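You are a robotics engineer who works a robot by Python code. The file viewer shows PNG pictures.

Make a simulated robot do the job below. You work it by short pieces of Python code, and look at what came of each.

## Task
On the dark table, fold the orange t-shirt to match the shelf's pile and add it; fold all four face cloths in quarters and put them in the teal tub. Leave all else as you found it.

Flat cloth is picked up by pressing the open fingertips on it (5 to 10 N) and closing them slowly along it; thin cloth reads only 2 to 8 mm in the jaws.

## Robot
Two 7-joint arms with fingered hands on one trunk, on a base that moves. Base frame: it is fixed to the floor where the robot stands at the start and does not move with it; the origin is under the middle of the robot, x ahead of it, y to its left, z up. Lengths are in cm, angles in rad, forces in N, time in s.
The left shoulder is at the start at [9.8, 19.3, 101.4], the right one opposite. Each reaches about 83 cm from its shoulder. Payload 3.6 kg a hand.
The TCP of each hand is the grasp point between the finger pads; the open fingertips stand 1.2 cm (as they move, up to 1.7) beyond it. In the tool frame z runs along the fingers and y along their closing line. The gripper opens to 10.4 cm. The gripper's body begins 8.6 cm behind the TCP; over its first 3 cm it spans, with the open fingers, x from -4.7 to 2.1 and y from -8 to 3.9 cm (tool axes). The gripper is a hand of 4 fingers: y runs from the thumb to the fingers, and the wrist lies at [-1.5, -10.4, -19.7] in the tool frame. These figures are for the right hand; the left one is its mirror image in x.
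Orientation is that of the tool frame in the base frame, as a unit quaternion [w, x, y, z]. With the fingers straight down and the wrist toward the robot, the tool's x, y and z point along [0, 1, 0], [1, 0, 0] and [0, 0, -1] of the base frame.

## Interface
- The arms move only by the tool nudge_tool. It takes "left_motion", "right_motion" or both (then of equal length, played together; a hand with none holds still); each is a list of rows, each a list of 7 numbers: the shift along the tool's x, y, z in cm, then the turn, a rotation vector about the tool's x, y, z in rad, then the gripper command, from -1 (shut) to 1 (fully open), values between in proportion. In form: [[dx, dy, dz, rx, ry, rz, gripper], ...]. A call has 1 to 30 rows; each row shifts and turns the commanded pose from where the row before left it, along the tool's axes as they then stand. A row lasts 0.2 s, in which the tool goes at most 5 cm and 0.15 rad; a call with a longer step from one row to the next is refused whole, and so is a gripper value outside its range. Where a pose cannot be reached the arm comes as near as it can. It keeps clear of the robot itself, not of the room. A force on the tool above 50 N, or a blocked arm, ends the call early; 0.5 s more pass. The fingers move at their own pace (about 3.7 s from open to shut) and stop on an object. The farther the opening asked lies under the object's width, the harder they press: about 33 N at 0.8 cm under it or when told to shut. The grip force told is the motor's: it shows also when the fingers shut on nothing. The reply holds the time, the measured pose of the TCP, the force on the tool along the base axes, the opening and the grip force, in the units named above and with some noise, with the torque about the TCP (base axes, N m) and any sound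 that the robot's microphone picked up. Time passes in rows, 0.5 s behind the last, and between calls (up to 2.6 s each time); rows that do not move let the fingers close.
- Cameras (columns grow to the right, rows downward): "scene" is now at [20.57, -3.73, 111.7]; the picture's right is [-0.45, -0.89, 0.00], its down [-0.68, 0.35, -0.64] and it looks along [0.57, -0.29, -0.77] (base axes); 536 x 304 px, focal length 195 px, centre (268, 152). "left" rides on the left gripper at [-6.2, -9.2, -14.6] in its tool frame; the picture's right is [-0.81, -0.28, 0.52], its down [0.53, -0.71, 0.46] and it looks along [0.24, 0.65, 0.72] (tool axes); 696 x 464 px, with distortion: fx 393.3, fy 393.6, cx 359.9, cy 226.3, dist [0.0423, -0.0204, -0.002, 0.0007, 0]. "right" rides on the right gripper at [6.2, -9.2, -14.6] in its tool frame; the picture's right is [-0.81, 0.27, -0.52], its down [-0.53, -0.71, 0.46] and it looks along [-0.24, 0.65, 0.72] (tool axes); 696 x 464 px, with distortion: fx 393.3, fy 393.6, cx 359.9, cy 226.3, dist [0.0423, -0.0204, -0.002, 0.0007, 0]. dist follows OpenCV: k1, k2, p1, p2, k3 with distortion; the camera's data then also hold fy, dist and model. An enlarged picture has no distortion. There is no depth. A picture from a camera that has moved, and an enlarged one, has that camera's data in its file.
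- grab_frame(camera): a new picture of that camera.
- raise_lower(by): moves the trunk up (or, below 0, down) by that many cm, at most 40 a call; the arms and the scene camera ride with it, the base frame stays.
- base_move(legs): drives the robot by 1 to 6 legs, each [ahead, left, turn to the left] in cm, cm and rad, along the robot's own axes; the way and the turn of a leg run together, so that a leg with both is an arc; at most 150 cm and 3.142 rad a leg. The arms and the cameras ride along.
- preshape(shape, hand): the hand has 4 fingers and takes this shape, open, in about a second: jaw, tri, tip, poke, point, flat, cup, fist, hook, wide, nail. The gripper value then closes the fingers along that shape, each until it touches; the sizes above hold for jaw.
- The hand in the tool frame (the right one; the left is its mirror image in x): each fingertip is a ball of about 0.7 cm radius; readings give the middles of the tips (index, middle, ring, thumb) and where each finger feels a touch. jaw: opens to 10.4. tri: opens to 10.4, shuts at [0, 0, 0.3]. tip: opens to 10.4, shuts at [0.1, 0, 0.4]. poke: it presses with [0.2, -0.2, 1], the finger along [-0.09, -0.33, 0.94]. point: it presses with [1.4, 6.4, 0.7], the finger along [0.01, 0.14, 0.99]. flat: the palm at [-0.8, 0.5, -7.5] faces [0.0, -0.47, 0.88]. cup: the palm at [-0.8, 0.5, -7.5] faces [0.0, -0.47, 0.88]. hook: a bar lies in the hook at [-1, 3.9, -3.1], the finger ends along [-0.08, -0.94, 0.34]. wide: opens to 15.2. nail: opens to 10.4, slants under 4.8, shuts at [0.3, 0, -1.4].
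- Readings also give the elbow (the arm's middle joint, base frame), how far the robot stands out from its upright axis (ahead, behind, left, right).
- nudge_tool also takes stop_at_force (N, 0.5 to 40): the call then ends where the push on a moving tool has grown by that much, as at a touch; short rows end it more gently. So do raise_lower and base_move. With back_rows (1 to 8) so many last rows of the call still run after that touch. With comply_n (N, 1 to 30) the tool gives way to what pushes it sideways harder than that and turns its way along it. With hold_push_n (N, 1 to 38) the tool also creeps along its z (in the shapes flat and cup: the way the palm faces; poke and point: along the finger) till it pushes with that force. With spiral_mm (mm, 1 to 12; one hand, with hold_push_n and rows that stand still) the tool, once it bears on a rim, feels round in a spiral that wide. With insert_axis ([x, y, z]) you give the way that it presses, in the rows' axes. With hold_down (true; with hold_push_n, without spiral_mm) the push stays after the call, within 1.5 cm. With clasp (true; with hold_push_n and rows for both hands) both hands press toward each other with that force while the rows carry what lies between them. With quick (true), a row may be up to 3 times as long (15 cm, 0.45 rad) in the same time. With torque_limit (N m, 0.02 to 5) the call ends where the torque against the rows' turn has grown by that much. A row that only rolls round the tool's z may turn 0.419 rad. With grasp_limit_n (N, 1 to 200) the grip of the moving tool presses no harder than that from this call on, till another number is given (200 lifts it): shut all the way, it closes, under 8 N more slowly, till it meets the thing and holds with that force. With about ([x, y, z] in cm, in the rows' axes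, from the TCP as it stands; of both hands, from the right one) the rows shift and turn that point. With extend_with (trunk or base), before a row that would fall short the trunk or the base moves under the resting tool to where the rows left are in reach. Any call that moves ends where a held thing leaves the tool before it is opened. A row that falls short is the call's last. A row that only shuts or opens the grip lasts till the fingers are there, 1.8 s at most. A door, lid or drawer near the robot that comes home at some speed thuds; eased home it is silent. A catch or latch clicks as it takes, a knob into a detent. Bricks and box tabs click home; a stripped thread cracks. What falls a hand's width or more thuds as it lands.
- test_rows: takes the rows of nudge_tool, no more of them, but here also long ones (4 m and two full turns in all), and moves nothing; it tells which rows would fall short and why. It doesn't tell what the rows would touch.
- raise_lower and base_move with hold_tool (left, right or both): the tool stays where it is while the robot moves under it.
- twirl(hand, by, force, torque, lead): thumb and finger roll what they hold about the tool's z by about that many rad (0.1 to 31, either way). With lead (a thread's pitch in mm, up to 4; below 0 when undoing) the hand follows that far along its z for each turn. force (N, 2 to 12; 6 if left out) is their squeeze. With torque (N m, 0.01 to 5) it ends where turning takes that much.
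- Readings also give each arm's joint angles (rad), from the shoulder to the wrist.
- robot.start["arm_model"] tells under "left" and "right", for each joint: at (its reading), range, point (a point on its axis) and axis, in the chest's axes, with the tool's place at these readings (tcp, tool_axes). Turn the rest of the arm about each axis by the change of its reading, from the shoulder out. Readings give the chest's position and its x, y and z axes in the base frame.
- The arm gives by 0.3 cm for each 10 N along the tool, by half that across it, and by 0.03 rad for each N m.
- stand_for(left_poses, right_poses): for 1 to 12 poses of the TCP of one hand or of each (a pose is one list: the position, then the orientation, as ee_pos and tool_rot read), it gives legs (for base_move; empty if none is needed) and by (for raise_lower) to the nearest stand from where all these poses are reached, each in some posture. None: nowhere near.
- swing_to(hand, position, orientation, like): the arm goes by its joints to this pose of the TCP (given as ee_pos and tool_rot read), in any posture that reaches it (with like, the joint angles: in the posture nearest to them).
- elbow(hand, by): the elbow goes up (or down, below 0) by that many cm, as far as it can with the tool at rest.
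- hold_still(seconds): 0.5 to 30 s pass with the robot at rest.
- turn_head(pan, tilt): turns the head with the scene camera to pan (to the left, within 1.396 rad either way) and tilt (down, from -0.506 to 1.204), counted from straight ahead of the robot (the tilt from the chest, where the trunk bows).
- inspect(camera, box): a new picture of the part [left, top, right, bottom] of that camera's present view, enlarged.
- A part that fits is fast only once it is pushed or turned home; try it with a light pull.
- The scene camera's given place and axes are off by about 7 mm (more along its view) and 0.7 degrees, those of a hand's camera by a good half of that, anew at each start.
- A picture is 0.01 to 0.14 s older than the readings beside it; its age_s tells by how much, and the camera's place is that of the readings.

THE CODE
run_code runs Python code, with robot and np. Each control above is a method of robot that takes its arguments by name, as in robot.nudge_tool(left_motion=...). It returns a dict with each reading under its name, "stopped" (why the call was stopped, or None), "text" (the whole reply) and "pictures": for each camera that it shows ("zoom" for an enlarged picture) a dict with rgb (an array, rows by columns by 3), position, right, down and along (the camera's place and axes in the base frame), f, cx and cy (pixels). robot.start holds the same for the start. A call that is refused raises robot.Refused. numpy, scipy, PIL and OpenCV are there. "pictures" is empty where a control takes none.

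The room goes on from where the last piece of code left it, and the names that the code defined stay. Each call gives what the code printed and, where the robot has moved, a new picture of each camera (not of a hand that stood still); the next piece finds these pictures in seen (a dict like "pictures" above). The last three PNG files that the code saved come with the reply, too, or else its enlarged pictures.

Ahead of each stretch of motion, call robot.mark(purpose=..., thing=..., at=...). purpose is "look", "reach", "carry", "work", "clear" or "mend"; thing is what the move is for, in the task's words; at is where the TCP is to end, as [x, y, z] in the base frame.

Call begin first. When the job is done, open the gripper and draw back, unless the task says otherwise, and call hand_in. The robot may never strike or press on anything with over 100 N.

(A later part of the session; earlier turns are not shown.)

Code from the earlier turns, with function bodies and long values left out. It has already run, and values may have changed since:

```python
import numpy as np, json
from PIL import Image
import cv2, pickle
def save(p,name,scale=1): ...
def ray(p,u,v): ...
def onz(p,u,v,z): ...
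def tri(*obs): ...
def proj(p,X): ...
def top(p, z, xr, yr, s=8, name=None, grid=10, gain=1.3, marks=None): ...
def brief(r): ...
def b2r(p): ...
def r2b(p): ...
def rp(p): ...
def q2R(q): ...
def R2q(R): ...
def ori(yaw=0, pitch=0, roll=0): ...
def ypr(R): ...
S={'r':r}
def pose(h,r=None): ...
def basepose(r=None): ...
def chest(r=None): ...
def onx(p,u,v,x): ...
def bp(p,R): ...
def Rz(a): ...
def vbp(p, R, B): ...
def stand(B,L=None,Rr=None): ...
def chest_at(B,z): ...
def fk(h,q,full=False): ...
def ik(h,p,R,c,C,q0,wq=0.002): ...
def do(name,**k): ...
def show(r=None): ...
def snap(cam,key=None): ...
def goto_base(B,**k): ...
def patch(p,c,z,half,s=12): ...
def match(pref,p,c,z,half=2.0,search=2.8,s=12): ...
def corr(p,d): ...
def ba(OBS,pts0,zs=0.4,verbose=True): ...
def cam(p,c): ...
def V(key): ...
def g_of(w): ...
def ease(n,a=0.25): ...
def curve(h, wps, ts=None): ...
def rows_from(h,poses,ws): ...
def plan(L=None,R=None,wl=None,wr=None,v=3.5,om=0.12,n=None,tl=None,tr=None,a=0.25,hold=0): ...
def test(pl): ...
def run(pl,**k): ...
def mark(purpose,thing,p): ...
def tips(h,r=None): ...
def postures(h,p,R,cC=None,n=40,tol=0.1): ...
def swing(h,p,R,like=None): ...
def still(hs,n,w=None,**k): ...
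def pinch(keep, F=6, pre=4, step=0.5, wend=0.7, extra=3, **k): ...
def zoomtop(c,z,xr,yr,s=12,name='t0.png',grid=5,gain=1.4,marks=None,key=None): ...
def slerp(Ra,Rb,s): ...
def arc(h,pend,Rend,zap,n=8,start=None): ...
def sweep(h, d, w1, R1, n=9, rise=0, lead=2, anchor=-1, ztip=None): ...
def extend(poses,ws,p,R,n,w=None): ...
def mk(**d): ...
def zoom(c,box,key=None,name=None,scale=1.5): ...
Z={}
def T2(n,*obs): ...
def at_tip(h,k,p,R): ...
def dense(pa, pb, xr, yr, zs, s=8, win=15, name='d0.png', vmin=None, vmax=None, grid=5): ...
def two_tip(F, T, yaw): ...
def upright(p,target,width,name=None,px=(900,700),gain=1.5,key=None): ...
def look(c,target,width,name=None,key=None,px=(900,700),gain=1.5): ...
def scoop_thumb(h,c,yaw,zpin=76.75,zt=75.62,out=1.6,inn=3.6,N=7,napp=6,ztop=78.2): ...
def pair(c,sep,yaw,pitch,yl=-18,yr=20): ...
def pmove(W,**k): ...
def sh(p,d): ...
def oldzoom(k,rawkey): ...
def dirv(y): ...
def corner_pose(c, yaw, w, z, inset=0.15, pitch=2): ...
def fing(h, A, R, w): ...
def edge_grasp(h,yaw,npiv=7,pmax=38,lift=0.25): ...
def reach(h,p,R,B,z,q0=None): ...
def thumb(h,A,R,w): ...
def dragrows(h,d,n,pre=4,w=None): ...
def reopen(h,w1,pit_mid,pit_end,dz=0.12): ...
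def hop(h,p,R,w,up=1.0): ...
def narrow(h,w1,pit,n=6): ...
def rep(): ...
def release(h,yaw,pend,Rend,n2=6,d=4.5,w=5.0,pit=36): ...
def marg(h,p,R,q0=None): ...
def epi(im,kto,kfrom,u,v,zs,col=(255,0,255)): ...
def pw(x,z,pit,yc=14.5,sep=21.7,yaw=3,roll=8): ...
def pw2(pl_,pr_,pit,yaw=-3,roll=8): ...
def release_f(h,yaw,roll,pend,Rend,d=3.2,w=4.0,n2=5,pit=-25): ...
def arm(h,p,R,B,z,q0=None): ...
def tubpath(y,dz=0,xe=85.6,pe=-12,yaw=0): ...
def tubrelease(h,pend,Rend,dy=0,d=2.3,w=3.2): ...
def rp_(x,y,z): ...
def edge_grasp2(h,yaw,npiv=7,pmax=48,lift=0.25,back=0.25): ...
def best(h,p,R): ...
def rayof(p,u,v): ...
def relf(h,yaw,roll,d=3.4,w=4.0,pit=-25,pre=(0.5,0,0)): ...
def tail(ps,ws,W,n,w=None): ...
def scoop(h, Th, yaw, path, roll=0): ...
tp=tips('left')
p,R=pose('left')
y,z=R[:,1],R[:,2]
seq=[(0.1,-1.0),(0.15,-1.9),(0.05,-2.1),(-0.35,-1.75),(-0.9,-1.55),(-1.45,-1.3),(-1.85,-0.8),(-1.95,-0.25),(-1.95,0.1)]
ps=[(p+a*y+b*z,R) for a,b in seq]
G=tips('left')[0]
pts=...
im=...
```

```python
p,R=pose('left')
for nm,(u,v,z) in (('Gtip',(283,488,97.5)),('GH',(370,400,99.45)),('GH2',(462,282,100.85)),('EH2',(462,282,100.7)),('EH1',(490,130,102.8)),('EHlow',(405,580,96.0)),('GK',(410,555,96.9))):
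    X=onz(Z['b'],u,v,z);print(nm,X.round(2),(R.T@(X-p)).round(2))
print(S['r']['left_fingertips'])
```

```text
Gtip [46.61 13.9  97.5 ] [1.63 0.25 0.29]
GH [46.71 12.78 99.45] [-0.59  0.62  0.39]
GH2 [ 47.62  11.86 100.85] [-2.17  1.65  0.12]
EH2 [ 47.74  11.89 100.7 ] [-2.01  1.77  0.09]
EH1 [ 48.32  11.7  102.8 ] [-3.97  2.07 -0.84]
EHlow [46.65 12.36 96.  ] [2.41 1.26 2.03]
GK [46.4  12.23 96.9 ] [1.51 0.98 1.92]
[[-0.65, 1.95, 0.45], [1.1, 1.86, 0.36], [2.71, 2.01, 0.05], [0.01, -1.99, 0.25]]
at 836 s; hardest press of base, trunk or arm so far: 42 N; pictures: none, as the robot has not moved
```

```python
p,R=pose('left')
print(marg('right',np.array([49,8,115.5]),ori(138,-10,-50)))
mark('mend','grey face cloth',p-6*R[:,2])
pl=plan(L=[(p-6.5*R[:,2]+[0.8,0.8,-1.2],ori(-22,-4,-62))],R=[((49,8,115.5),ori(138,-10,-50))],wl=2.8,wr=0,v=1.8,om=0.09)
t=test(pl)
if 'short' not in t:
    r=run(pl);show()
    look('scene',(48.5,11,96),18,'t0.png','b',gain=1.3);look('left',(48.5,11,96),18,'t1.png','a1',gain=1.4)
```

```text
ep 0.0 er 0.0 marg 0.61 q [ 1.55  0.58 -0.85  1.9   1.71 -1.27 -1.59] elbow [ 33. -29. 116.]
test(6 rows): every row is in reach
left fingertips at the last pose, as now bent (base frame): [[55.0, -2.8, 100.6], [55.5, -2.2, 99.1], [56.3, -1.4, 97.9], [52.5, 0.2, 100.4]]
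right fingertips at the last pose, as now bent (base frame): [[48.3, -11.0, 114.8], [49.2, -10.1, 115.9], [49.9, -9.9, 117.6], [49.1, -11.5, 115.5]]
L [ 50.46  19.42 100.45] ypr [-22.1  -3.8 -62.1] F [ 1.2 -0.7  0.3] w 2.68 g 0.2 q [ 1.35  1.06 -1.23  1.57  2.44 -0.79 -0.08]
R [ 49.01   8.   115.53] ypr [138. -10. -50.] F [ 0.3 -2.8  1.9] w 0.0 g 17.6 q [ 1.56  0.58 -0.85  1.9   1.7  -1.27 -1.58]
t 837.7 base [1.504 5.782 0.002] chest [  4.9   5.4 124.8] out [56.0, 26.0, 52.0, 42.0]
  >> left joints allow a turn about the tool's z of: [1.396, -2.618]
  >> right joints allow a turn about the tool's z of: [2.967, -3.665]
  >> hardest press of base, trunk or arm so far: 42 N
  >> stops so far: 1
at 840 s; hardest press of base, trunk or arm so far: 42 N; pictures: scene, right, left, t0.png, t1.png
```

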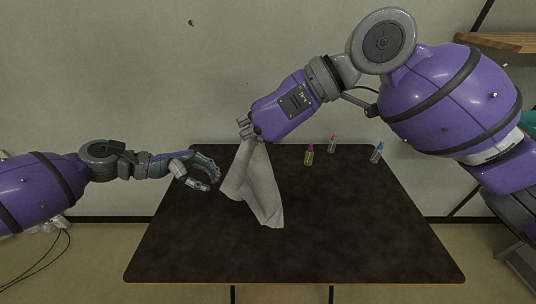

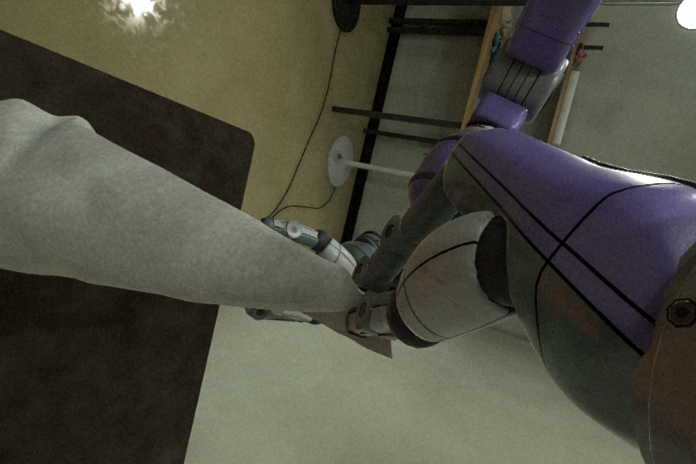

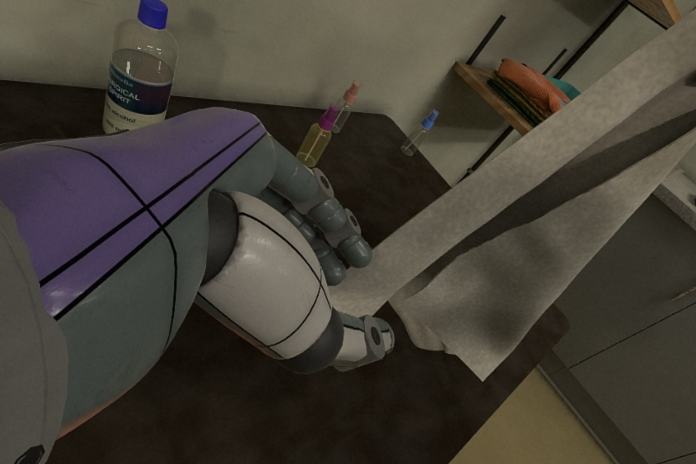

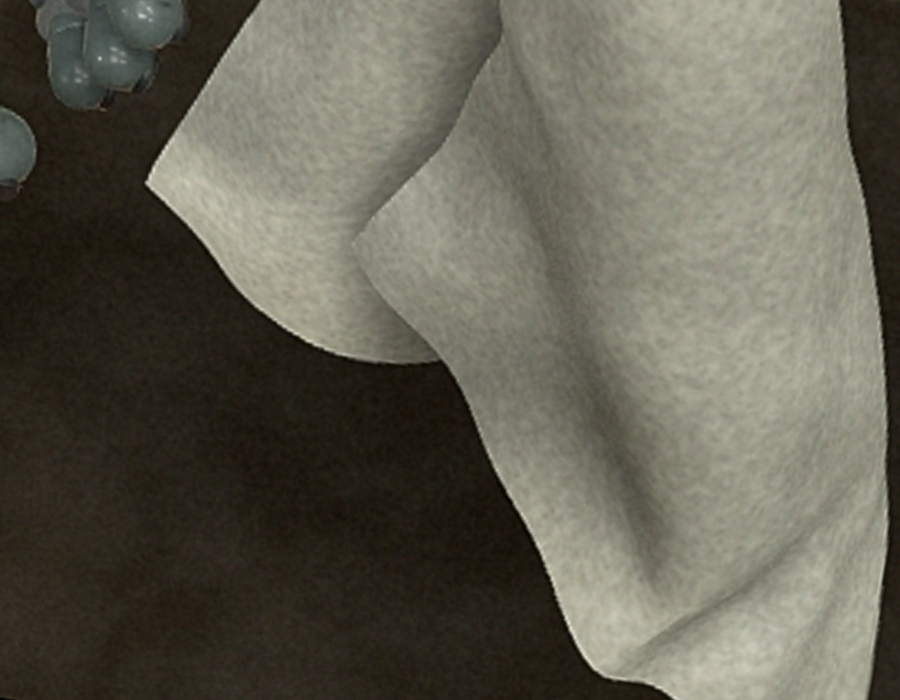

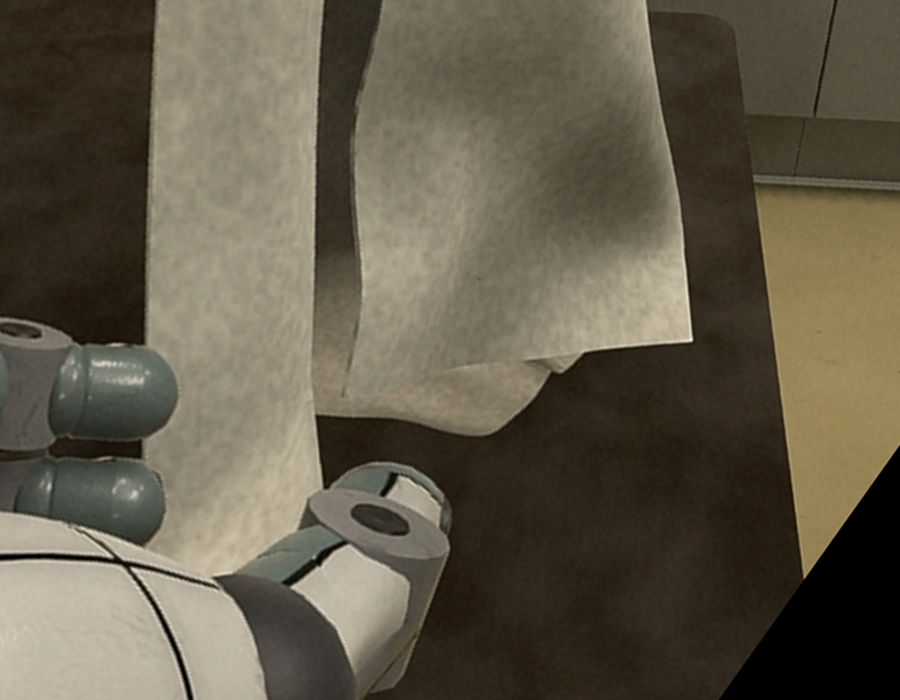

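```python
Gc=T2('G',('b',352,240,1),('a1',343,396,1))
im=Z['a1']['rgb'].copy()
pts=(((440,150),(255,0,0)),((480,70),(255,255,0)),((400,310),(0,255,0)),((440,358),(0,0,255)),((148,181),(0,255,255)),((240,292),(255,0,255)),((340,355),(255,255,255)),((220,60),(255,128,0)))
for (u,v),col in pts: im=epi(im,'a1','b',u,v,np.arange(90,104.1,1.0),col)
Image.fromarray(im).save('t0.png')
```

```text
G [50.26 13.39 96.76] [0.04, 0.04]
at 840 s; hardest press of base, trunk or arm so far: 42 N; pictures: t0.png
```

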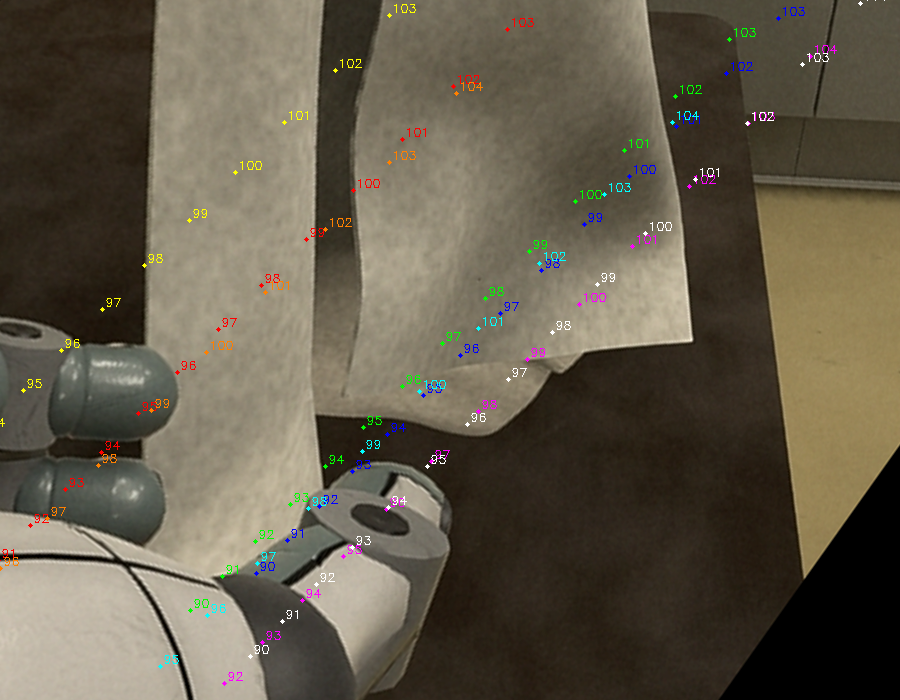

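```python
import inspect as _i
print(pose('left'), pose('right'))
```

```text
(array([ 50.463,  19.417, 100.45 ]), array([[ 0.121,  0.924, -0.362],
       [ 0.456, -0.375, -0.807],
       [-0.882, -0.067, -0.467]])) (array([ 49.014,   8.002, 115.53 ]), array([[-0.332, -0.731,  0.596],
       [-0.567,  0.659,  0.494],
       [-0.754, -0.174, -0.633]]))
at 840 s; hardest press of base, trunk or arm so far: 42 N; pictures: none, as the robot has not moved
```

```python
print(Gc)
Z['s']=look('scene',Gc+[-1,-3,4],30,'s1',key='s',gain=1.3)
Z['l']=look('left',Gc+[-1,-2,2],22,'l1',key='l',gain=1.3)
print(tips('left'))
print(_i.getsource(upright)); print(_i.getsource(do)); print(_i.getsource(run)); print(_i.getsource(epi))
```

```text
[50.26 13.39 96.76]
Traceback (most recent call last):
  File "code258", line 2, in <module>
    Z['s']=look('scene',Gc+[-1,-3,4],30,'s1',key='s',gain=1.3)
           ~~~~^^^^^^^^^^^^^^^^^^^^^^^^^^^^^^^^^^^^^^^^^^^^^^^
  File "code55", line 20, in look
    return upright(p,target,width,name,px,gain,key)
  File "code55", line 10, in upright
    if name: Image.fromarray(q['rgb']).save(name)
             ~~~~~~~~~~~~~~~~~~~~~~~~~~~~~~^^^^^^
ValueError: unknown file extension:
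at 840 s; hardest press of base, trunk or arm so far: 42 N; pictures: 1582_zoom.png
```

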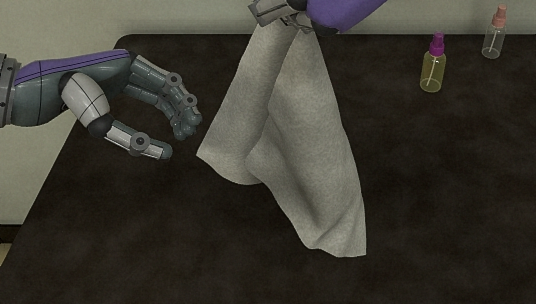

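```python
look('scene',Gc+[-1,-3,4],30,'s1.png',key='s',gain=1.3)
look('left',Gc+[-1,-2,2],22,'l1.png',key='l',gain=1.3)
print(tips('left'))
```

```text
[[ 52.206  18.024 100.672]
 [ 52.365  18.848  99.147]
 [ 52.879  19.853  97.911]
 [ 48.314  20.008 100.472]]
at 840 s; hardest press of base, trunk or arm so far: 42 N; pictures: s1.png, l1.png
```

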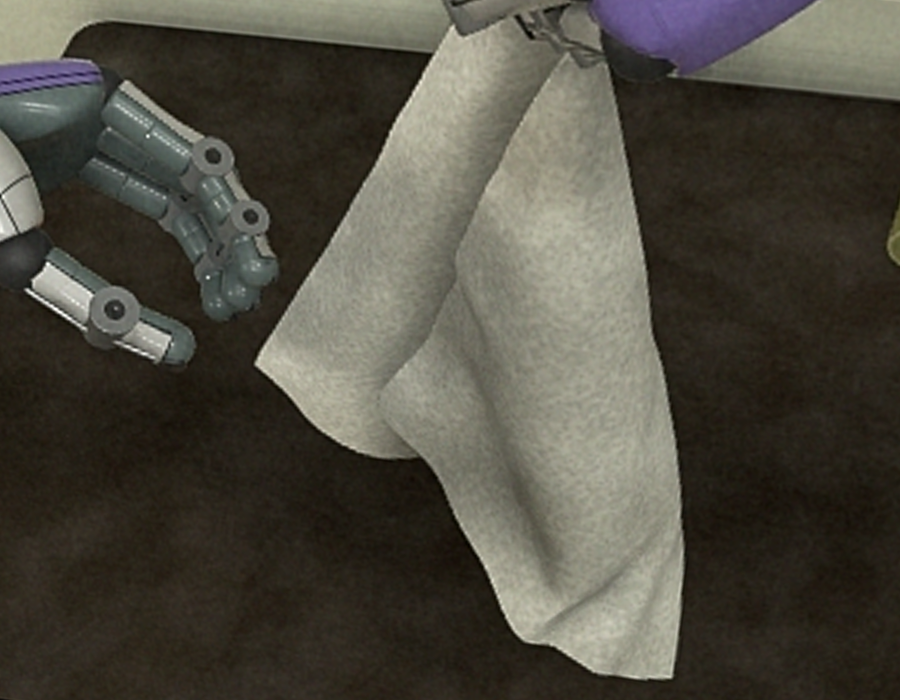

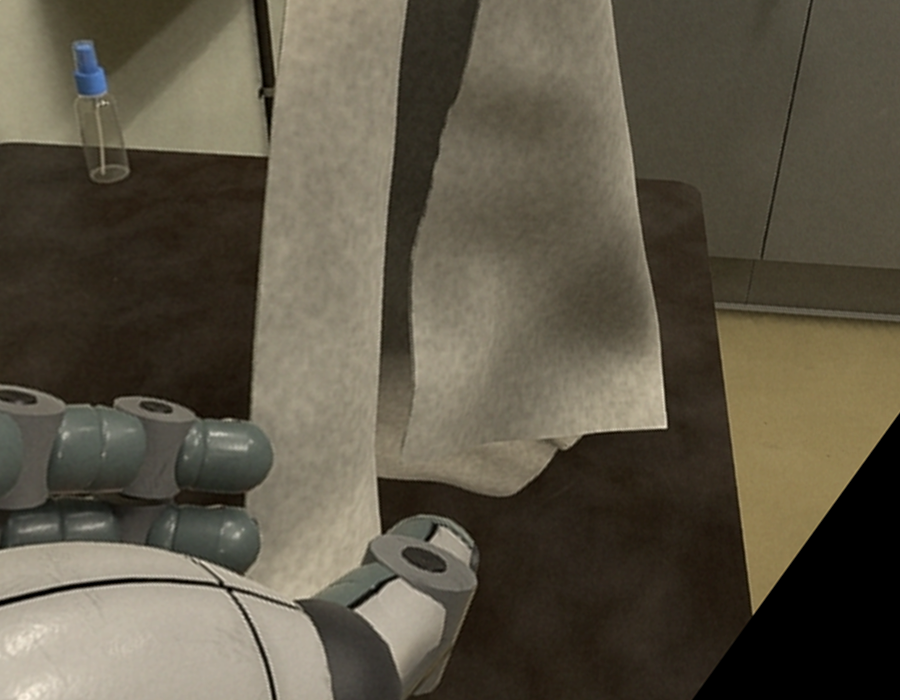

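```python
print(proj(Z['s'],Gc),proj(Z['l'],Gc))
print(Z['s']['position'],Z['l']['position'])
im=Z['l']['rgb'].copy()
for (u,v,col,zs) in [(256,363,(255,0,255),np.arange(90,101,1)),(380,400,(0,255,0),np.arange(92,101,1)),(330,250,(0,255,255),np.arange(94,104,1)),(457,260,(255,255,0),np.arange(96,105,1)),(400,457,(255,0,0),np.arange(88,98,1))]:
    im=epi(im,'l','s',u,v,zs,col)
Image.fromarray(im).save('e1.png')
look('left',Gc+[-1,-2,2],45,'l2.png',key='l2',gain=1.3)
look('right',Gc+[-1,-2,2],45,'r2.png',key='r2',gain=1.3)
```

```text
(array(372.888), array(392.792)) (array(397.042), array(461.683))
[ 18.285   5.061 136.013] [ 46.301  31.786 113.315]
at 840 s; hardest press of base, trunk or arm so far: 42 N; pictures: e1.png, l2.png, r2.png
```

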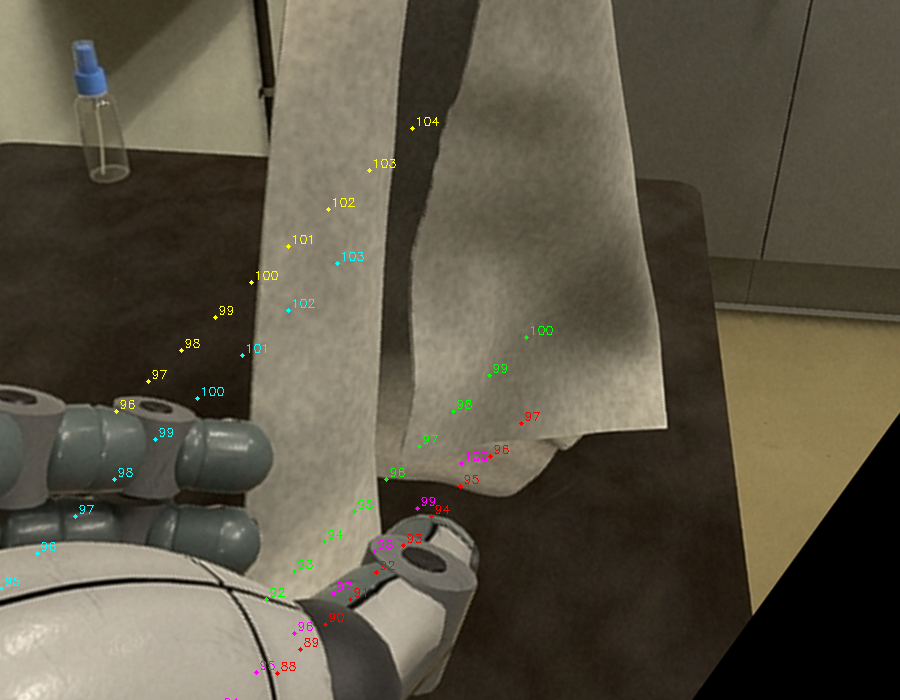

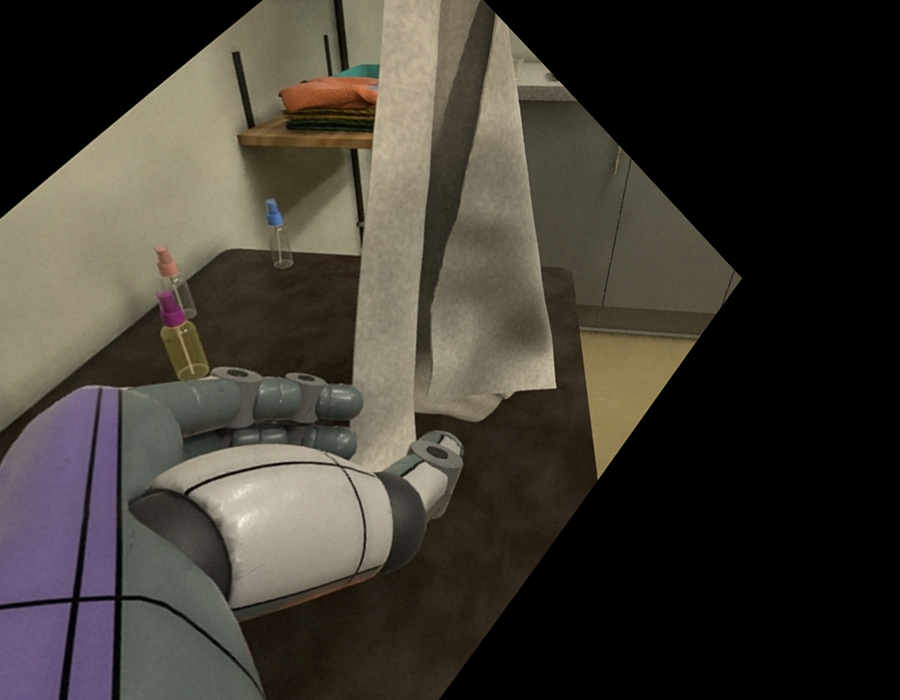

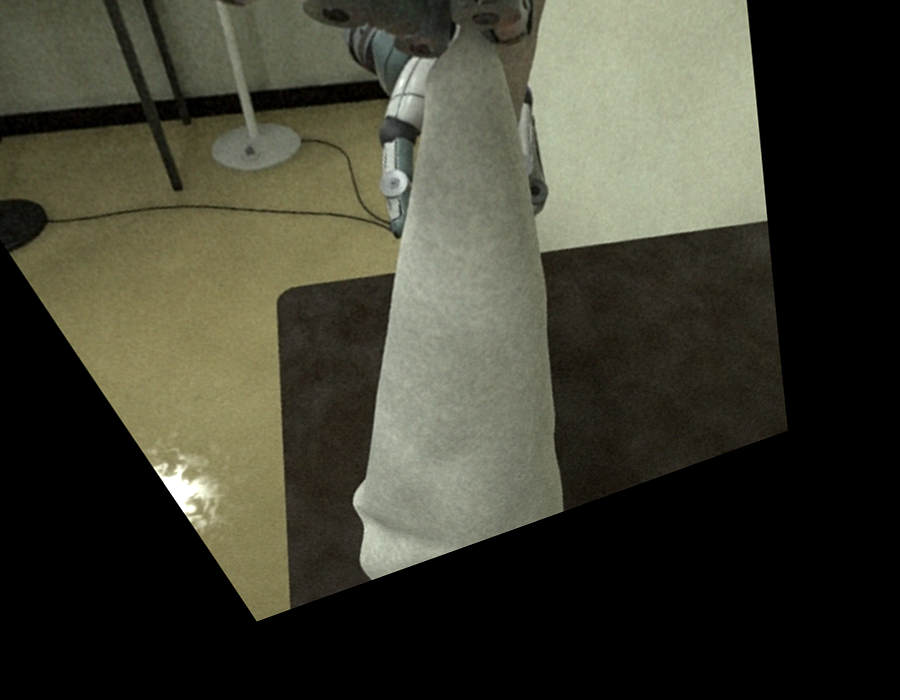

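```python
Kc=T2('K',('s',673,678,1),('l',665,428,1))
for (u,v,z) in [(330,250,101.3),(256,363,95),(457,260,104.4),(430,330,100.3),(380,400,96.5),(400,457,94),(340,445,93)]: print((u,v),onz(Z['s'],u,v,z))
pr,Rr=pose('right')
for o in [(138,-10,-32),(138,-5,-30),(130,-8,-30),(138,-10,-20),(150,-10,-35)]:
    pl=plan(R=[(pr,ori(*o))],v=2,om=0.06)
    t=test(pl);print(o,'short' in t,t[:200] if 'short' in t else '', marg('right',pr,ori(*o)))
print(S['r']['right_joints'] if 'right_joints' in S['r'] else [k for k in S['r']])
```

```text
K [43.47  1.87 90.07] [0.93, 0.93]
(330, 250) [ 52.698  15.246 101.3  ]
(256, 363) [52.395 18.501 95.   ]
(457, 260) [ 49.865  10.269 104.4  ]
(430, 330) [ 50.451  11.289 100.3  ]
(380, 400) [50.182 13.121 96.5  ]
(400, 457) [49.626 12.341 94.   ]
(340, 445) [50.549 14.895 93.   ]
test(7 rows): every row is in reach
right fingertips at the last pose, as now bent (base frame): [[48.1, -11.1, 114.8], [49.3, -10.1, 115.6], [50.4, -9.8, 117.0], [49.1, -11.5, 115.4]]
(138, -10, -32) False  ep 0.0 er 0.0 marg 0.51 q [ 1.73  0.45 -0.95  1.7   1.76 -1.5  -1.4 ] elbow [ 36. -25. 120.]
test(8 rows): every row is in reach
right fingertips at the last pose, as now bent (base frame): [[48.1, -11.1, 114.8], [49.3, -10.2, 115.6], [50.6, -9.9, 116.9], [49.1, -11.5, 115.3]]
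(138, -5, -30) False  ep 0.0 er 0.0 marg 0.49 q [ 1.72  0.44 -0.93  1.64  1.83 -1.51 -1.41] elbow [ 36. -25. 120.]
test(9 rows): every row is in reach
right fingertips at the last pose, as now bent (base frame): [[48.1, -11.0, 114.8], [49.4, -10.3, 115.6], [50.7, -10.1, 116.9], [49.0, -11.6, 115.4]]
(130, -8, -30) False  ep 0.0 er 0.0 marg 0.55 q [ 1.74  0.46 -0.96  1.73  1.72 -1.46 -1.23] elbow [ 36. -26. 120.]
test(12 rows): every row is in reach
right fingertips at the last pose, as now bent (base frame): [[48.0, -11.2, 114.9], [49.3, -10.2, 115.3], [50.7, -9.7, 116.4], [49.0, -11.6, 115.3]]
(138, -10, -20) False  ep 0.0 er 0.0 marg 0.36 q [ 1.82  0.35 -1.01  1.53  1.81 -1.64 -1.32] elbow [ 37. -22. 122.]
test(7 rows): every row is in reach
right fingertips at the last pose, as now bent (base frame): [[48.2, -11.1, 114.8], [49.1, -10.0, 115.7], [50.1, -9.4, 117.1], [49.2, -11.4, 115.4]]
(150, -10, -35) False  ep 0.0 er 0.0 marg 0.44 q [ 1.71  0.43 -0.92  1.62  1.85 -1.57 -1.67] elbow [ 36. -25. 119.]
['stopped', 'text', 't', 'left_ee_pos', 'left_tool_rot', 'left_contact_force', 'left_ft_torque', 'left_width', 'left_grip_force', 'left_shape', 'left_fingertips', 'left_joint angles', 'left_elbow', 'right_ee_pos', 'right_tool_rot', 'right_contact_force', 'right_ft_torque', 'right_width', 'right_grip_force', 'right_shape', 'right_fingertips', 'right_joint angles', 'right_elbow', "left joints allow a turn about the tool's z of", "right joints allow a turn about the tool's z of", 'trunk travel left (down, up)', 'robot x, y, heading', 'stands out', 'chest position', 'chest axes', 'head pan, tilt', 'hardest press of base, trunk or arm so far', 'stops so far', 'pictures']
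at 840 s; hardest press of base, trunk or arm so far: 42 N; pictures: scene
```

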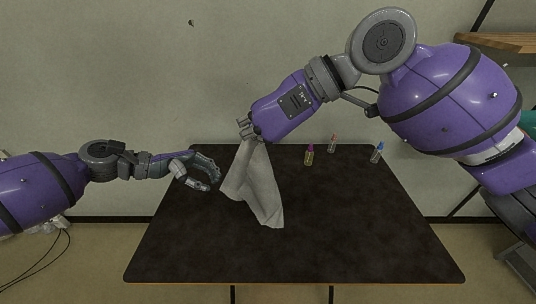

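```python
mark('work','grey face cloth',pr)
pl=plan(R=[(pr,ori(136,-8,-28))],v=2,om=0.05)
r=run(pl);rep(r)
look('scene',Gc+[-1,-3,4],30,'s1.png',key='s',gain=1.3)
look('left',Gc+[-1,-2,2],26,'l1.png',key='l',gain=1.3)
```

```text
Traceback (most recent call last):
  File "code262", line 3, in <module>
    r=run(pl);rep(r)
              ~~~^^^
TypeError: rep() takes 0 positional arguments but 1 was given
at 843 s; hardest press of base, trunk or arm so far: 42 N; pictures: scene, right
```

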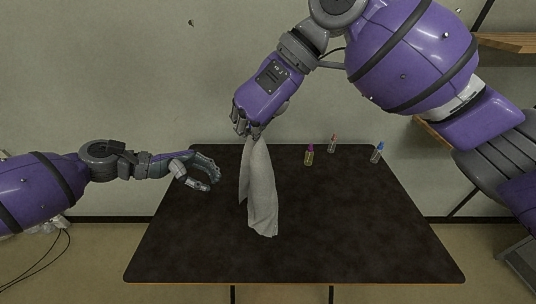

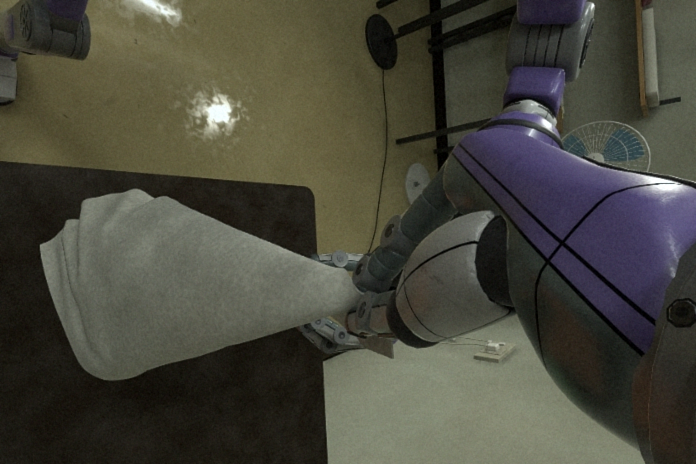

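```python
rep()
tg=np.array([48.5,8,98])
look('scene',tg,30,'s1.png',key='s',gain=1.3)
look('left',tg,32,'l1.png',key='l',gain=1.3)
look('right',tg+[0,0,-5],26,'r1.png',key='r',gain=1.3)
```

```text
['left_ft_torque: [0.13, 0.01, -0.2]', 'right_ft_torque: [0.13, -0.01, 0.01]']
[[52.2, 18.01, 100.63], [52.36, 18.83, 99.11], [48.31, 20.0, 100.43]] [[48.64, 7.91, 114.89], [49.68, 9.18, 115.51], [49.8, 7.83, 115.4]]
at 843 s; hardest press of base, trunk or arm so far: 42 N; pictures: s1.png, l1.png, r1.png
```

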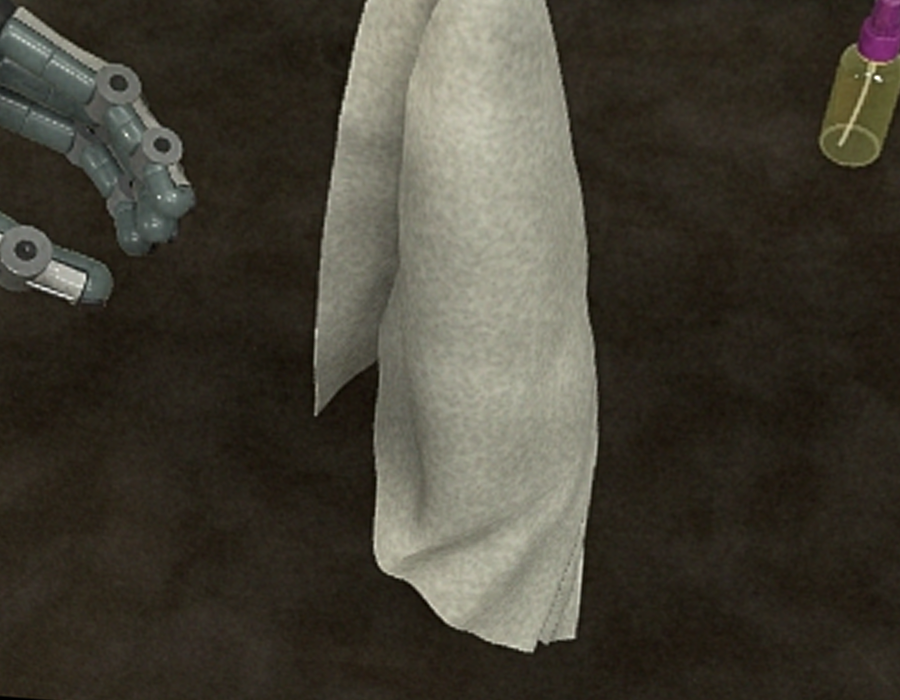

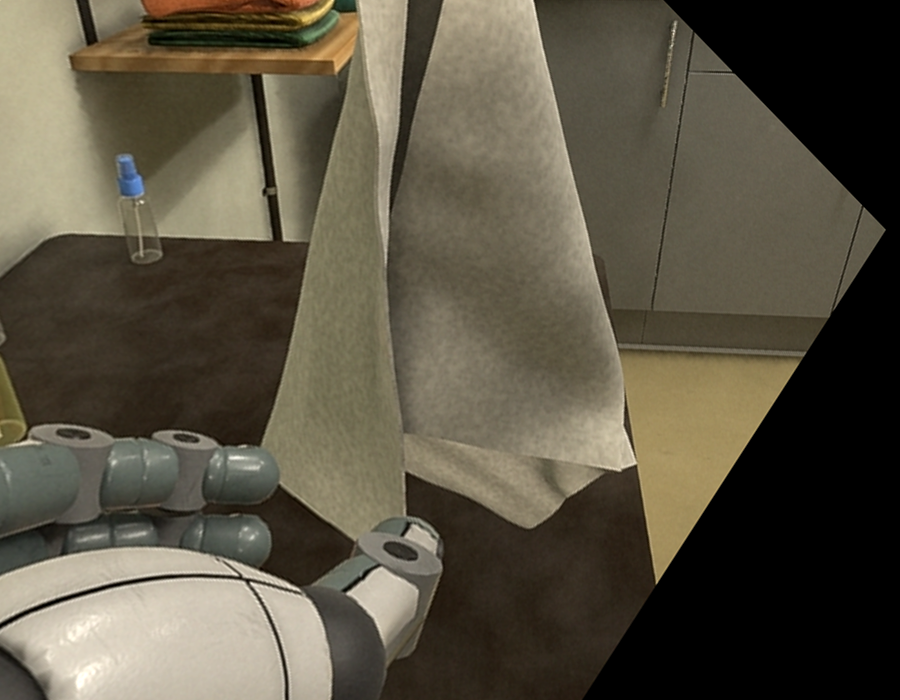

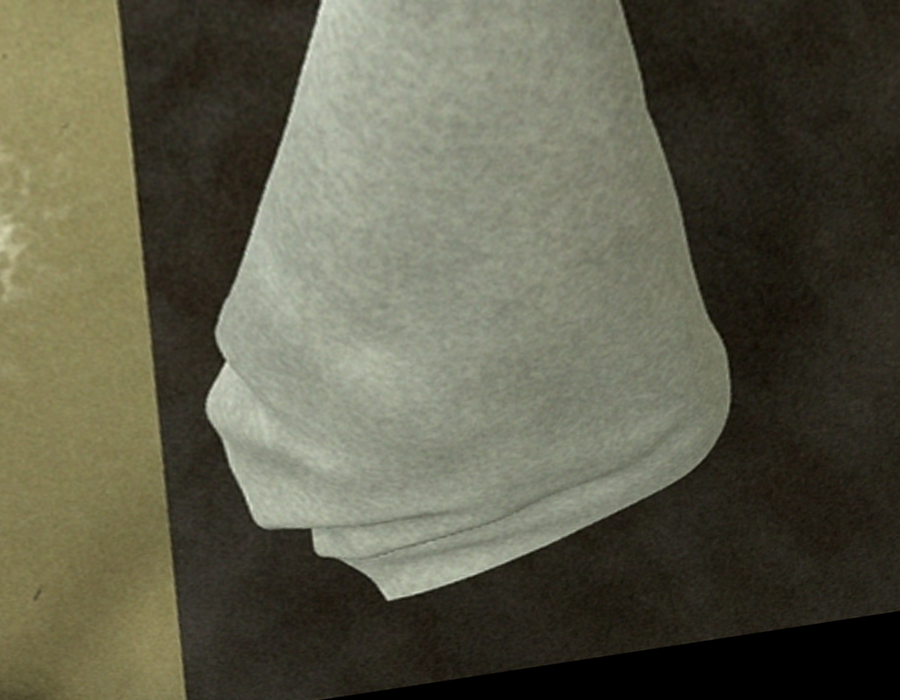

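```python
Ec=T2('E',('s',316,415,1),('l',408,580,1))
def on_plane(kfrom,u,v,kto,p1,p2):
    o,d=ray(Z[kfrom],u,v);o2,a=ray(Z[kto],*p1);_,b=ray(Z[kto],*p2);n=np.cross(a,b);t=(o2-o)@n/(d@n);X=o+t*d;return X
A=on_plane('s',318,300,'l',(405,515),(400,400));print(A,proj(Z['l'],A))
A2=on_plane('s',328,190,'l',(400,400),(386,280));print(A2,proj(Z['l'],A2))
B=on_plane('s',345,385,'l',(352,540),(280,487));print(B,proj(Z['l'],B))
B2=on_plane('s',376,360,'l',(352,540),(280,487));print(B2,proj(Z['l'],B2))
un=lambda v:v/np.linalg.norm(v)
print(un(A-Ec),un(A2-Ec),un(B-Ec),un(B2-Ec))
im=Z['l']['rgb'].copy()
for (u,v,col,zs) in [(378,330,(255,0,255),np.arange(90,102,1)),(374,450,(0,255,0),np.arange(88,99,1)),(376,555,(0,255,255),np.arange(84,96,1)),(400,230,(255,255,0),np.arange(96,105,1))]:
    im=epi(im,'l','s',u,v,zs,col)
Image.fromarray(im).save('e1.png')
for ps in (-30,-45,-60):
    d=dirv(ps);n=dirv(ps+90);C0=np.array([39+12.5*n[0],16,0])
    print('psi',ps,C0)
    for s,z,pit in [(0,101.5,0),(11.5,90.3,10),(18.5,84.8,5),(8,82.8,-14),(1.4,77.2,-25)]:
        C=C0+d*s+[0,0,z]
        print(s,'R',(C-n*10.6).round(1),marg('right',C-n*10.6,ori(ps+180,pit,-50)))
        print(s,'L',(C+n*10.6).round(1),marg('left',C+n*10.6,ori(ps,-pit*1.2,8)))
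```

```text
E [49.56 13.18 91.99] [0.13, 0.13]
[49.593 12.559 98.776] (array(400.323), array(407.427))
[ 50.003  11.961 103.627] (array(382.883), array(253.285))
[51.087 12.234 92.145] (array(366.026), array(550.324))
[52.411 11.226 92.121] (array(335.239), array(527.662))
[ 0.005 -0.091  0.996] [ 0.038 -0.104  0.994] [ 0.847 -0.525  0.086] [ 0.824 -0.565  0.038]
psi -30 [45.25 16.    0.  ]
0 R [ 40.    6.8 101.5] ep 0.0 er 0.0 marg 0.47 q [ 1.12  0.73 -0.86  2.04  1.82 -1.16 -1.94] elbow [ 25. -33. 107.]
0 L [ 50.6  25.2 101.5] ep 0.0 er 0.0 marg 0.40 q [ 1.54  1.1  -1.21  2.11  1.02 -1.14  0.47] elbow [ 22.  51. 119.]
11.5 R [49.9  1.1 90.3] ep 0.0 er 0.0 marg 0.50 q [ 1.08  0.53 -0.77  1.25  1.97 -1.46 -2.5 ] elbow [ 27. -28. 104.]
11.5 L [60.5 19.4 90.3] ep 0.0 er 0.0 marg 0.96 q [ 1.7   0.6  -1.6   1.41  1.13 -1.    0.34] elbow [ 33.  40. 118.]
18.5 R [56.  -2.4 84.8] ep 0.0 er 0.0 marg 0.11 q [ 1.26  0.34 -0.82  0.63  1.91 -1.58 -2.9 ] elbow [ 32. -22. 107.]
18.5 L [66.6 15.9 84.8] ep 0.0 er 0.0 marg 0.77 q [ 1.66  0.37 -1.71  0.99  1.2  -0.72  0.24] elbow [ 36.  33. 115.]
8 R [46.9  2.8 82.8] ep 0.0 er 0.0 marg 0.46 q [ 0.99  0.65 -1.02  1.58  1.67 -1.02 -2.54] elbow [ 24. -31. 104.]
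8 L [57.5 21.2 82.8] ep 0.0 er 0.0 marg 0.84 q [ 0.85  0.75 -0.88  1.67  0.4  -0.59  0.39] elbow [ 20.  44. 103.]
1.4 R [41.2  6.1 77.2] ep 0.0 er 0.0 marg 0.70 q [ 0.99  0.68 -1.35  1.74  1.3  -0.66 -2.3 ] elbow [ 23. -31. 103.]
1.4 L [51.8 24.5 77.2] ep 0.0 er 0.0 marg 0.79 q [ 0.97  0.95 -1.48  1.62  2.07  0.46 -1.08] elbow [ 19.  48. 107.]
psi -45 [47.839 16.     0.   ]
0 R [ 40.3   8.5 101.5] ep 0.0 er 0.0 marg 0.31 q [ 1.13  0.76 -0.95  2.2   1.52 -0.92 -1.56] elbow [ 25. -34. 108.]
0 L [ 55.3  23.5 101.5] ep 0.0 er 0.0 marg 0.66 q [ 1.67  0.99 -1.32  1.85  1.28 -0.99  0.04] elbow [ 26.  49. 120.]
11.5 R [48.5  0.4 90.3] ep 0.0 er 0.0 marg 0.71 q [ 0.89  0.67 -0.71  1.58  1.92 -1.14 -2.29] elbow [ 22. -32. 103.]
11.5 L [63.5 15.4 90.3] ep 0.0 er 0.0 marg 0.84 q [ 1.77  0.44 -1.71  1.16  1.4  -0.88 -0.05] elbow [ 36.  35. 119.]
18.5 R [53.4 -4.6 84.8] ep 0.0 er 0.0 marg 0.42 q [ 0.97  0.59 -0.72  1.2   1.92 -1.25 -2.58] elbow [ 24. -30. 103.]
18.5 L [68.4 10.4 84.8] ep 0.0 er 0.0 marg 0.55 q [ 1.67  0.14 -1.79  0.65  1.66 -0.66 -0.34] elbow [ 37.  26. 115.]
8 R [46.   2.8 82.8] ep 0.0 er 0.0 marg 0.74 q [ 0.97  0.75 -1.14  1.77  1.46 -0.72 -2.15] elbow [ 22. -33. 105.]
8 L [61.  17.8 82.8] ep 0.0 er 0.0 marg 1.10 q [ 1.14  0.7  -1.17  1.41  1.02 -0.39 -0.16] elbow [ 25.  43. 107.]
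1.4 R [41.3  7.5 77.2] ep 0.0 er 0.0 marg 0.69 q [ 0.89  0.63 -1.31  1.83  0.82 -0.64 -1.74] elbow [ 21. -30. 101.]
1.4 L [56.3 22.5 77.2] ep 0.0 er 0.0 marg 0.79 q [ 1.27  0.83 -1.77  1.33  1.27  0.36 -0.18] elbow [ 25.  46. 109.]
psi -60 [49.825 16.     0.   ]
0 R [ 40.6  10.7 101.5] ep 0.0 er 0.0 marg 0.20 q [ 1.02  0.64 -0.92  2.32  1.01 -0.98 -1.09] elbow [ 24. -31. 104.]
0 L [ 59.   21.3 101.5] ep 0.0 er 0.0 marg 0.93 q [ 1.77  0.86 -1.42  1.58  1.58 -0.95 -0.42] elbow [ 29.  46. 121.]
11.5 R [46.4  0.7 90.3] ep 0.0 er 0.0 marg 0.64 q [ 0.76  0.81 -0.76  1.87  1.76 -0.74 -2.02] elbow [ 18. -35. 104.]
11.5 L [64.8 11.3 90.3] ep 0.0 er 0.0 marg 0.70 q [ 1.78  0.3  -1.72  0.96  1.63 -0.87 -0.47] elbow [ 37.  31. 119.]
18.5 R [49.9 -5.3 84.8] ep 0.0 er 0.0 marg 0.68 q [ 0.71  0.76 -0.66  1.6   1.84 -0.89 -2.32] elbow [ 17. -34. 102.]
18.5 L [68.3  5.3 84.8] ep 0.2 er 0.5 marg 0.16 q [ 1.61 -0.12 -1.54  0.2   1.8  -0.8  -0.96] elbow [ 36.  18. 114.]
8 R [44.6  3.8 82.8] ep 0.0 er 0.0 marg 0.57 q [ 0.85  0.74 -1.11  1.94  0.92 -0.65 -1.54] elbow [ 20. -33. 103.]
8 L [63.  14.4 82.8] ep 0.0 er 0.0 marg 0.97 q [ 1.33  0.58 -1.35  1.13  1.89 -0.43 -1.06] elbow [ 30.  39. 109.]
1.4 R [41.3  9.5 77.2] ep 0.0 er 0.0 marg 0.66 q [ 0.74  0.5  -1.2   1.86  0.38 -0.77 -1.33] elbow [ 18. -27.  98.]
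1.4 L [59.7 20.1 77.2] ep 0.0 er 0.0 marg 0.57 q [ 0.94  0.55 -0.83  0.94  2.29 -0.66 -1.85] elbow [ 23.  39. 102.]
at 843 s; hardest press of base, trunk or arm so far: 42 N; pictures: e1.png
```

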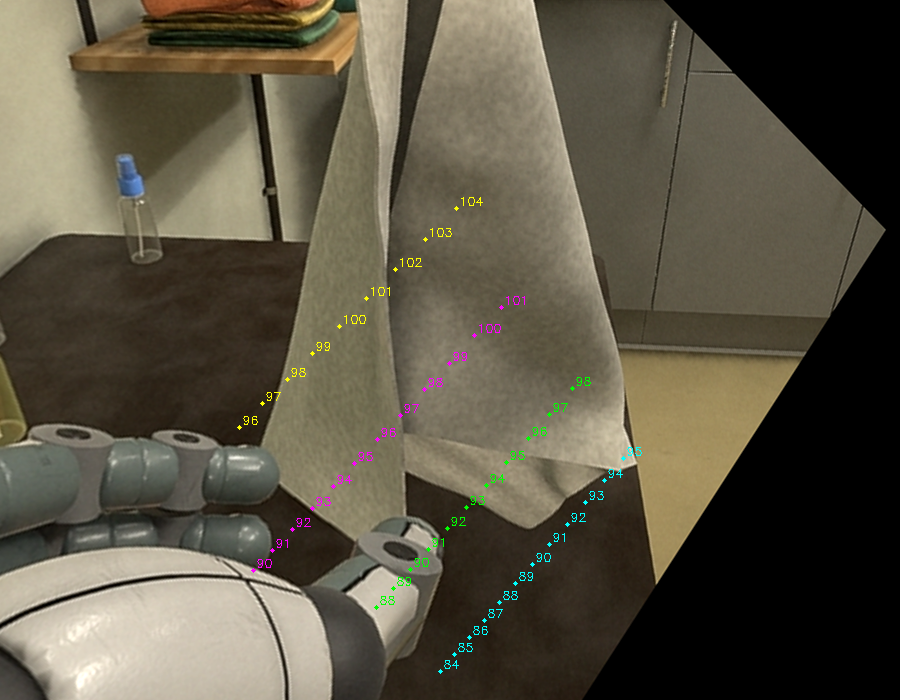

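```python
eH=un(A-Ec);eK=un(B2-Ec)
pad=Ec+2.0*eH+2.1*eK
Rl=ori(32,-3,-78)
P=pad-Rl[:,2]*0.3
print(P,marg('left',P,Rl),Rl.round(2))
pre=P-eK*4.5+[0,0,0.3]
pl=plan(L=[(pre+[-0.3,2.0,1.2],ori(18,-3,-74)),(pre+eK*1.0,Rl),(P,Rl)],wl=2.4,v=1.6,om=0.1)
t=test(pl);print('short' in t,len(pl['left'][0]))
f=curve('left',[(pre+[-0.3,2.0,1.2],ori(18,-3,-74)),(pre+eK*1.0,Rl),(P,Rl)],None)
nrm=np.cross(eK,eH);print(nrm)
for s in np.linspace(0,1,11):
    p,R=f(s);a=p+R@[-0.6,1.9,0.4];b=p+R@[0,-1.9,0.3];c=p+R@[1.1,1.9,0.4]
    print(round(s,1),[np.round([(x-Ec)@eK,(x-Ec)@eH,(x-Ec)@nrm],1).tolist() for x in (a,c,b)])
```

```text
[51.148 12.062 94.124] ep 0.0 er 0.0 marg 0.45 q [ 0.76  0.86 -1.13  2.02  2.41  0.68 -0.07] elbow [ 16.  47. 104.] [[-0.15  0.85  0.51]
 [ 0.15  0.53 -0.84]
 [-0.98 -0.05 -0.21]]
test(15 rows): every row is in reach
left fingertips at the last pose, as now bent (base frame): [[54.1, -8.2, 94.5], [54.0, -7.9, 92.8], [53.9, -7.2, 91.3], [49.8, -8.8, 94.1]]
False 15
[-0.559 -0.821 -0.072]
0.0 [[-0.4, 8.2, -6.0], [-0.8, 6.6, -6.7], [-4.3, 7.8, -5.6]]
0.1 [[-1.3, 7.3, -5.5], [-1.7, 5.7, -6.1], [-5.1, 6.9, -4.6]]
0.2 [[-1.9, 6.5, -5.0], [-2.4, 4.9, -5.5], [-5.6, 6.0, -3.7]]
0.3 [[-2.3, 5.7, -4.5], [-2.7, 4.1, -4.9], [-5.7, 5.3, -2.8]]
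0.4 [[-2.4, 5.0, -4.0], [-2.9, 3.4, -4.3], [-5.7, 4.6, -1.9]]
0.5 [[-2.4, 4.4, -3.6], [-2.9, 2.7, -3.8], [-5.4, 4.0, -1.1]]
0.6 [[-2.3, 3.8, -3.1], [-2.8, 2.1, -3.3], [-5.0, 3.5, -0.4]]
0.7 [[-2.0, 3.2, -2.7], [-2.5, 1.6, -2.7], [-4.4, 3.0, 0.3]]
0.8 [[-1.1, 2.8, -2.1], [-1.6, 1.1, -2.1], [-3.2, 2.5, 1.1]]
0.9 [[0.2, 2.5, -1.6], [-0.2, 0.9, -1.6], [-1.5, 2.3, 1.8]]
1.0 [[3.3, 2.6, -1.7], [2.9, 0.9, -1.6], [1.5, 2.4, 1.7]]
at 843 s; hardest press of base, trunk or arm so far: 42 N; pictures: scene
```

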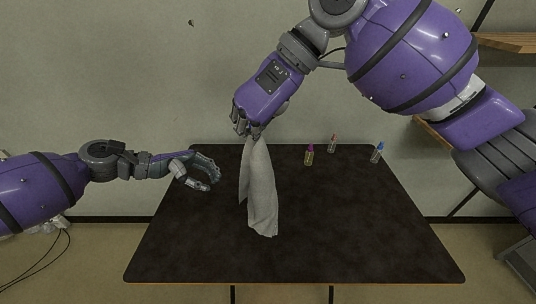

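```python
mark('reach','grey face cloth corner',P)
r=run(pl);print(r['stopped']);rep()
look('scene',pad,16,'s1.png',key='s',gain=1.3)
look('left',pad,14,'l1.png',key='l',gain=1.3)
print(proj(Z['s'],Ec),proj(Z['l'],Ec),proj(Z['s'],pad),proj(Z['l'],pad))
```

```text
None
['left_ft_torque: [0.04, -0.01, -0.04]', 'right_ft_torque: [0.16, 0.03, 0.04]']
[[53.11, 12.68, 94.44], [52.83, 12.87, 92.75], [49.68, 10.73, 94.12]] [[48.67, 7.9, 114.89], [49.7, 9.17, 115.51], [49.82, 7.82, 115.4]]
(array(356.217), array(483.942)) (array(414.465), array(543.594)) (array(450.), array(350.)) (array(450.), array(350.))
at 846 s; hardest press of base, trunk or arm so far: 42 N; pictures: scene, left, s1.png, l1.png
```

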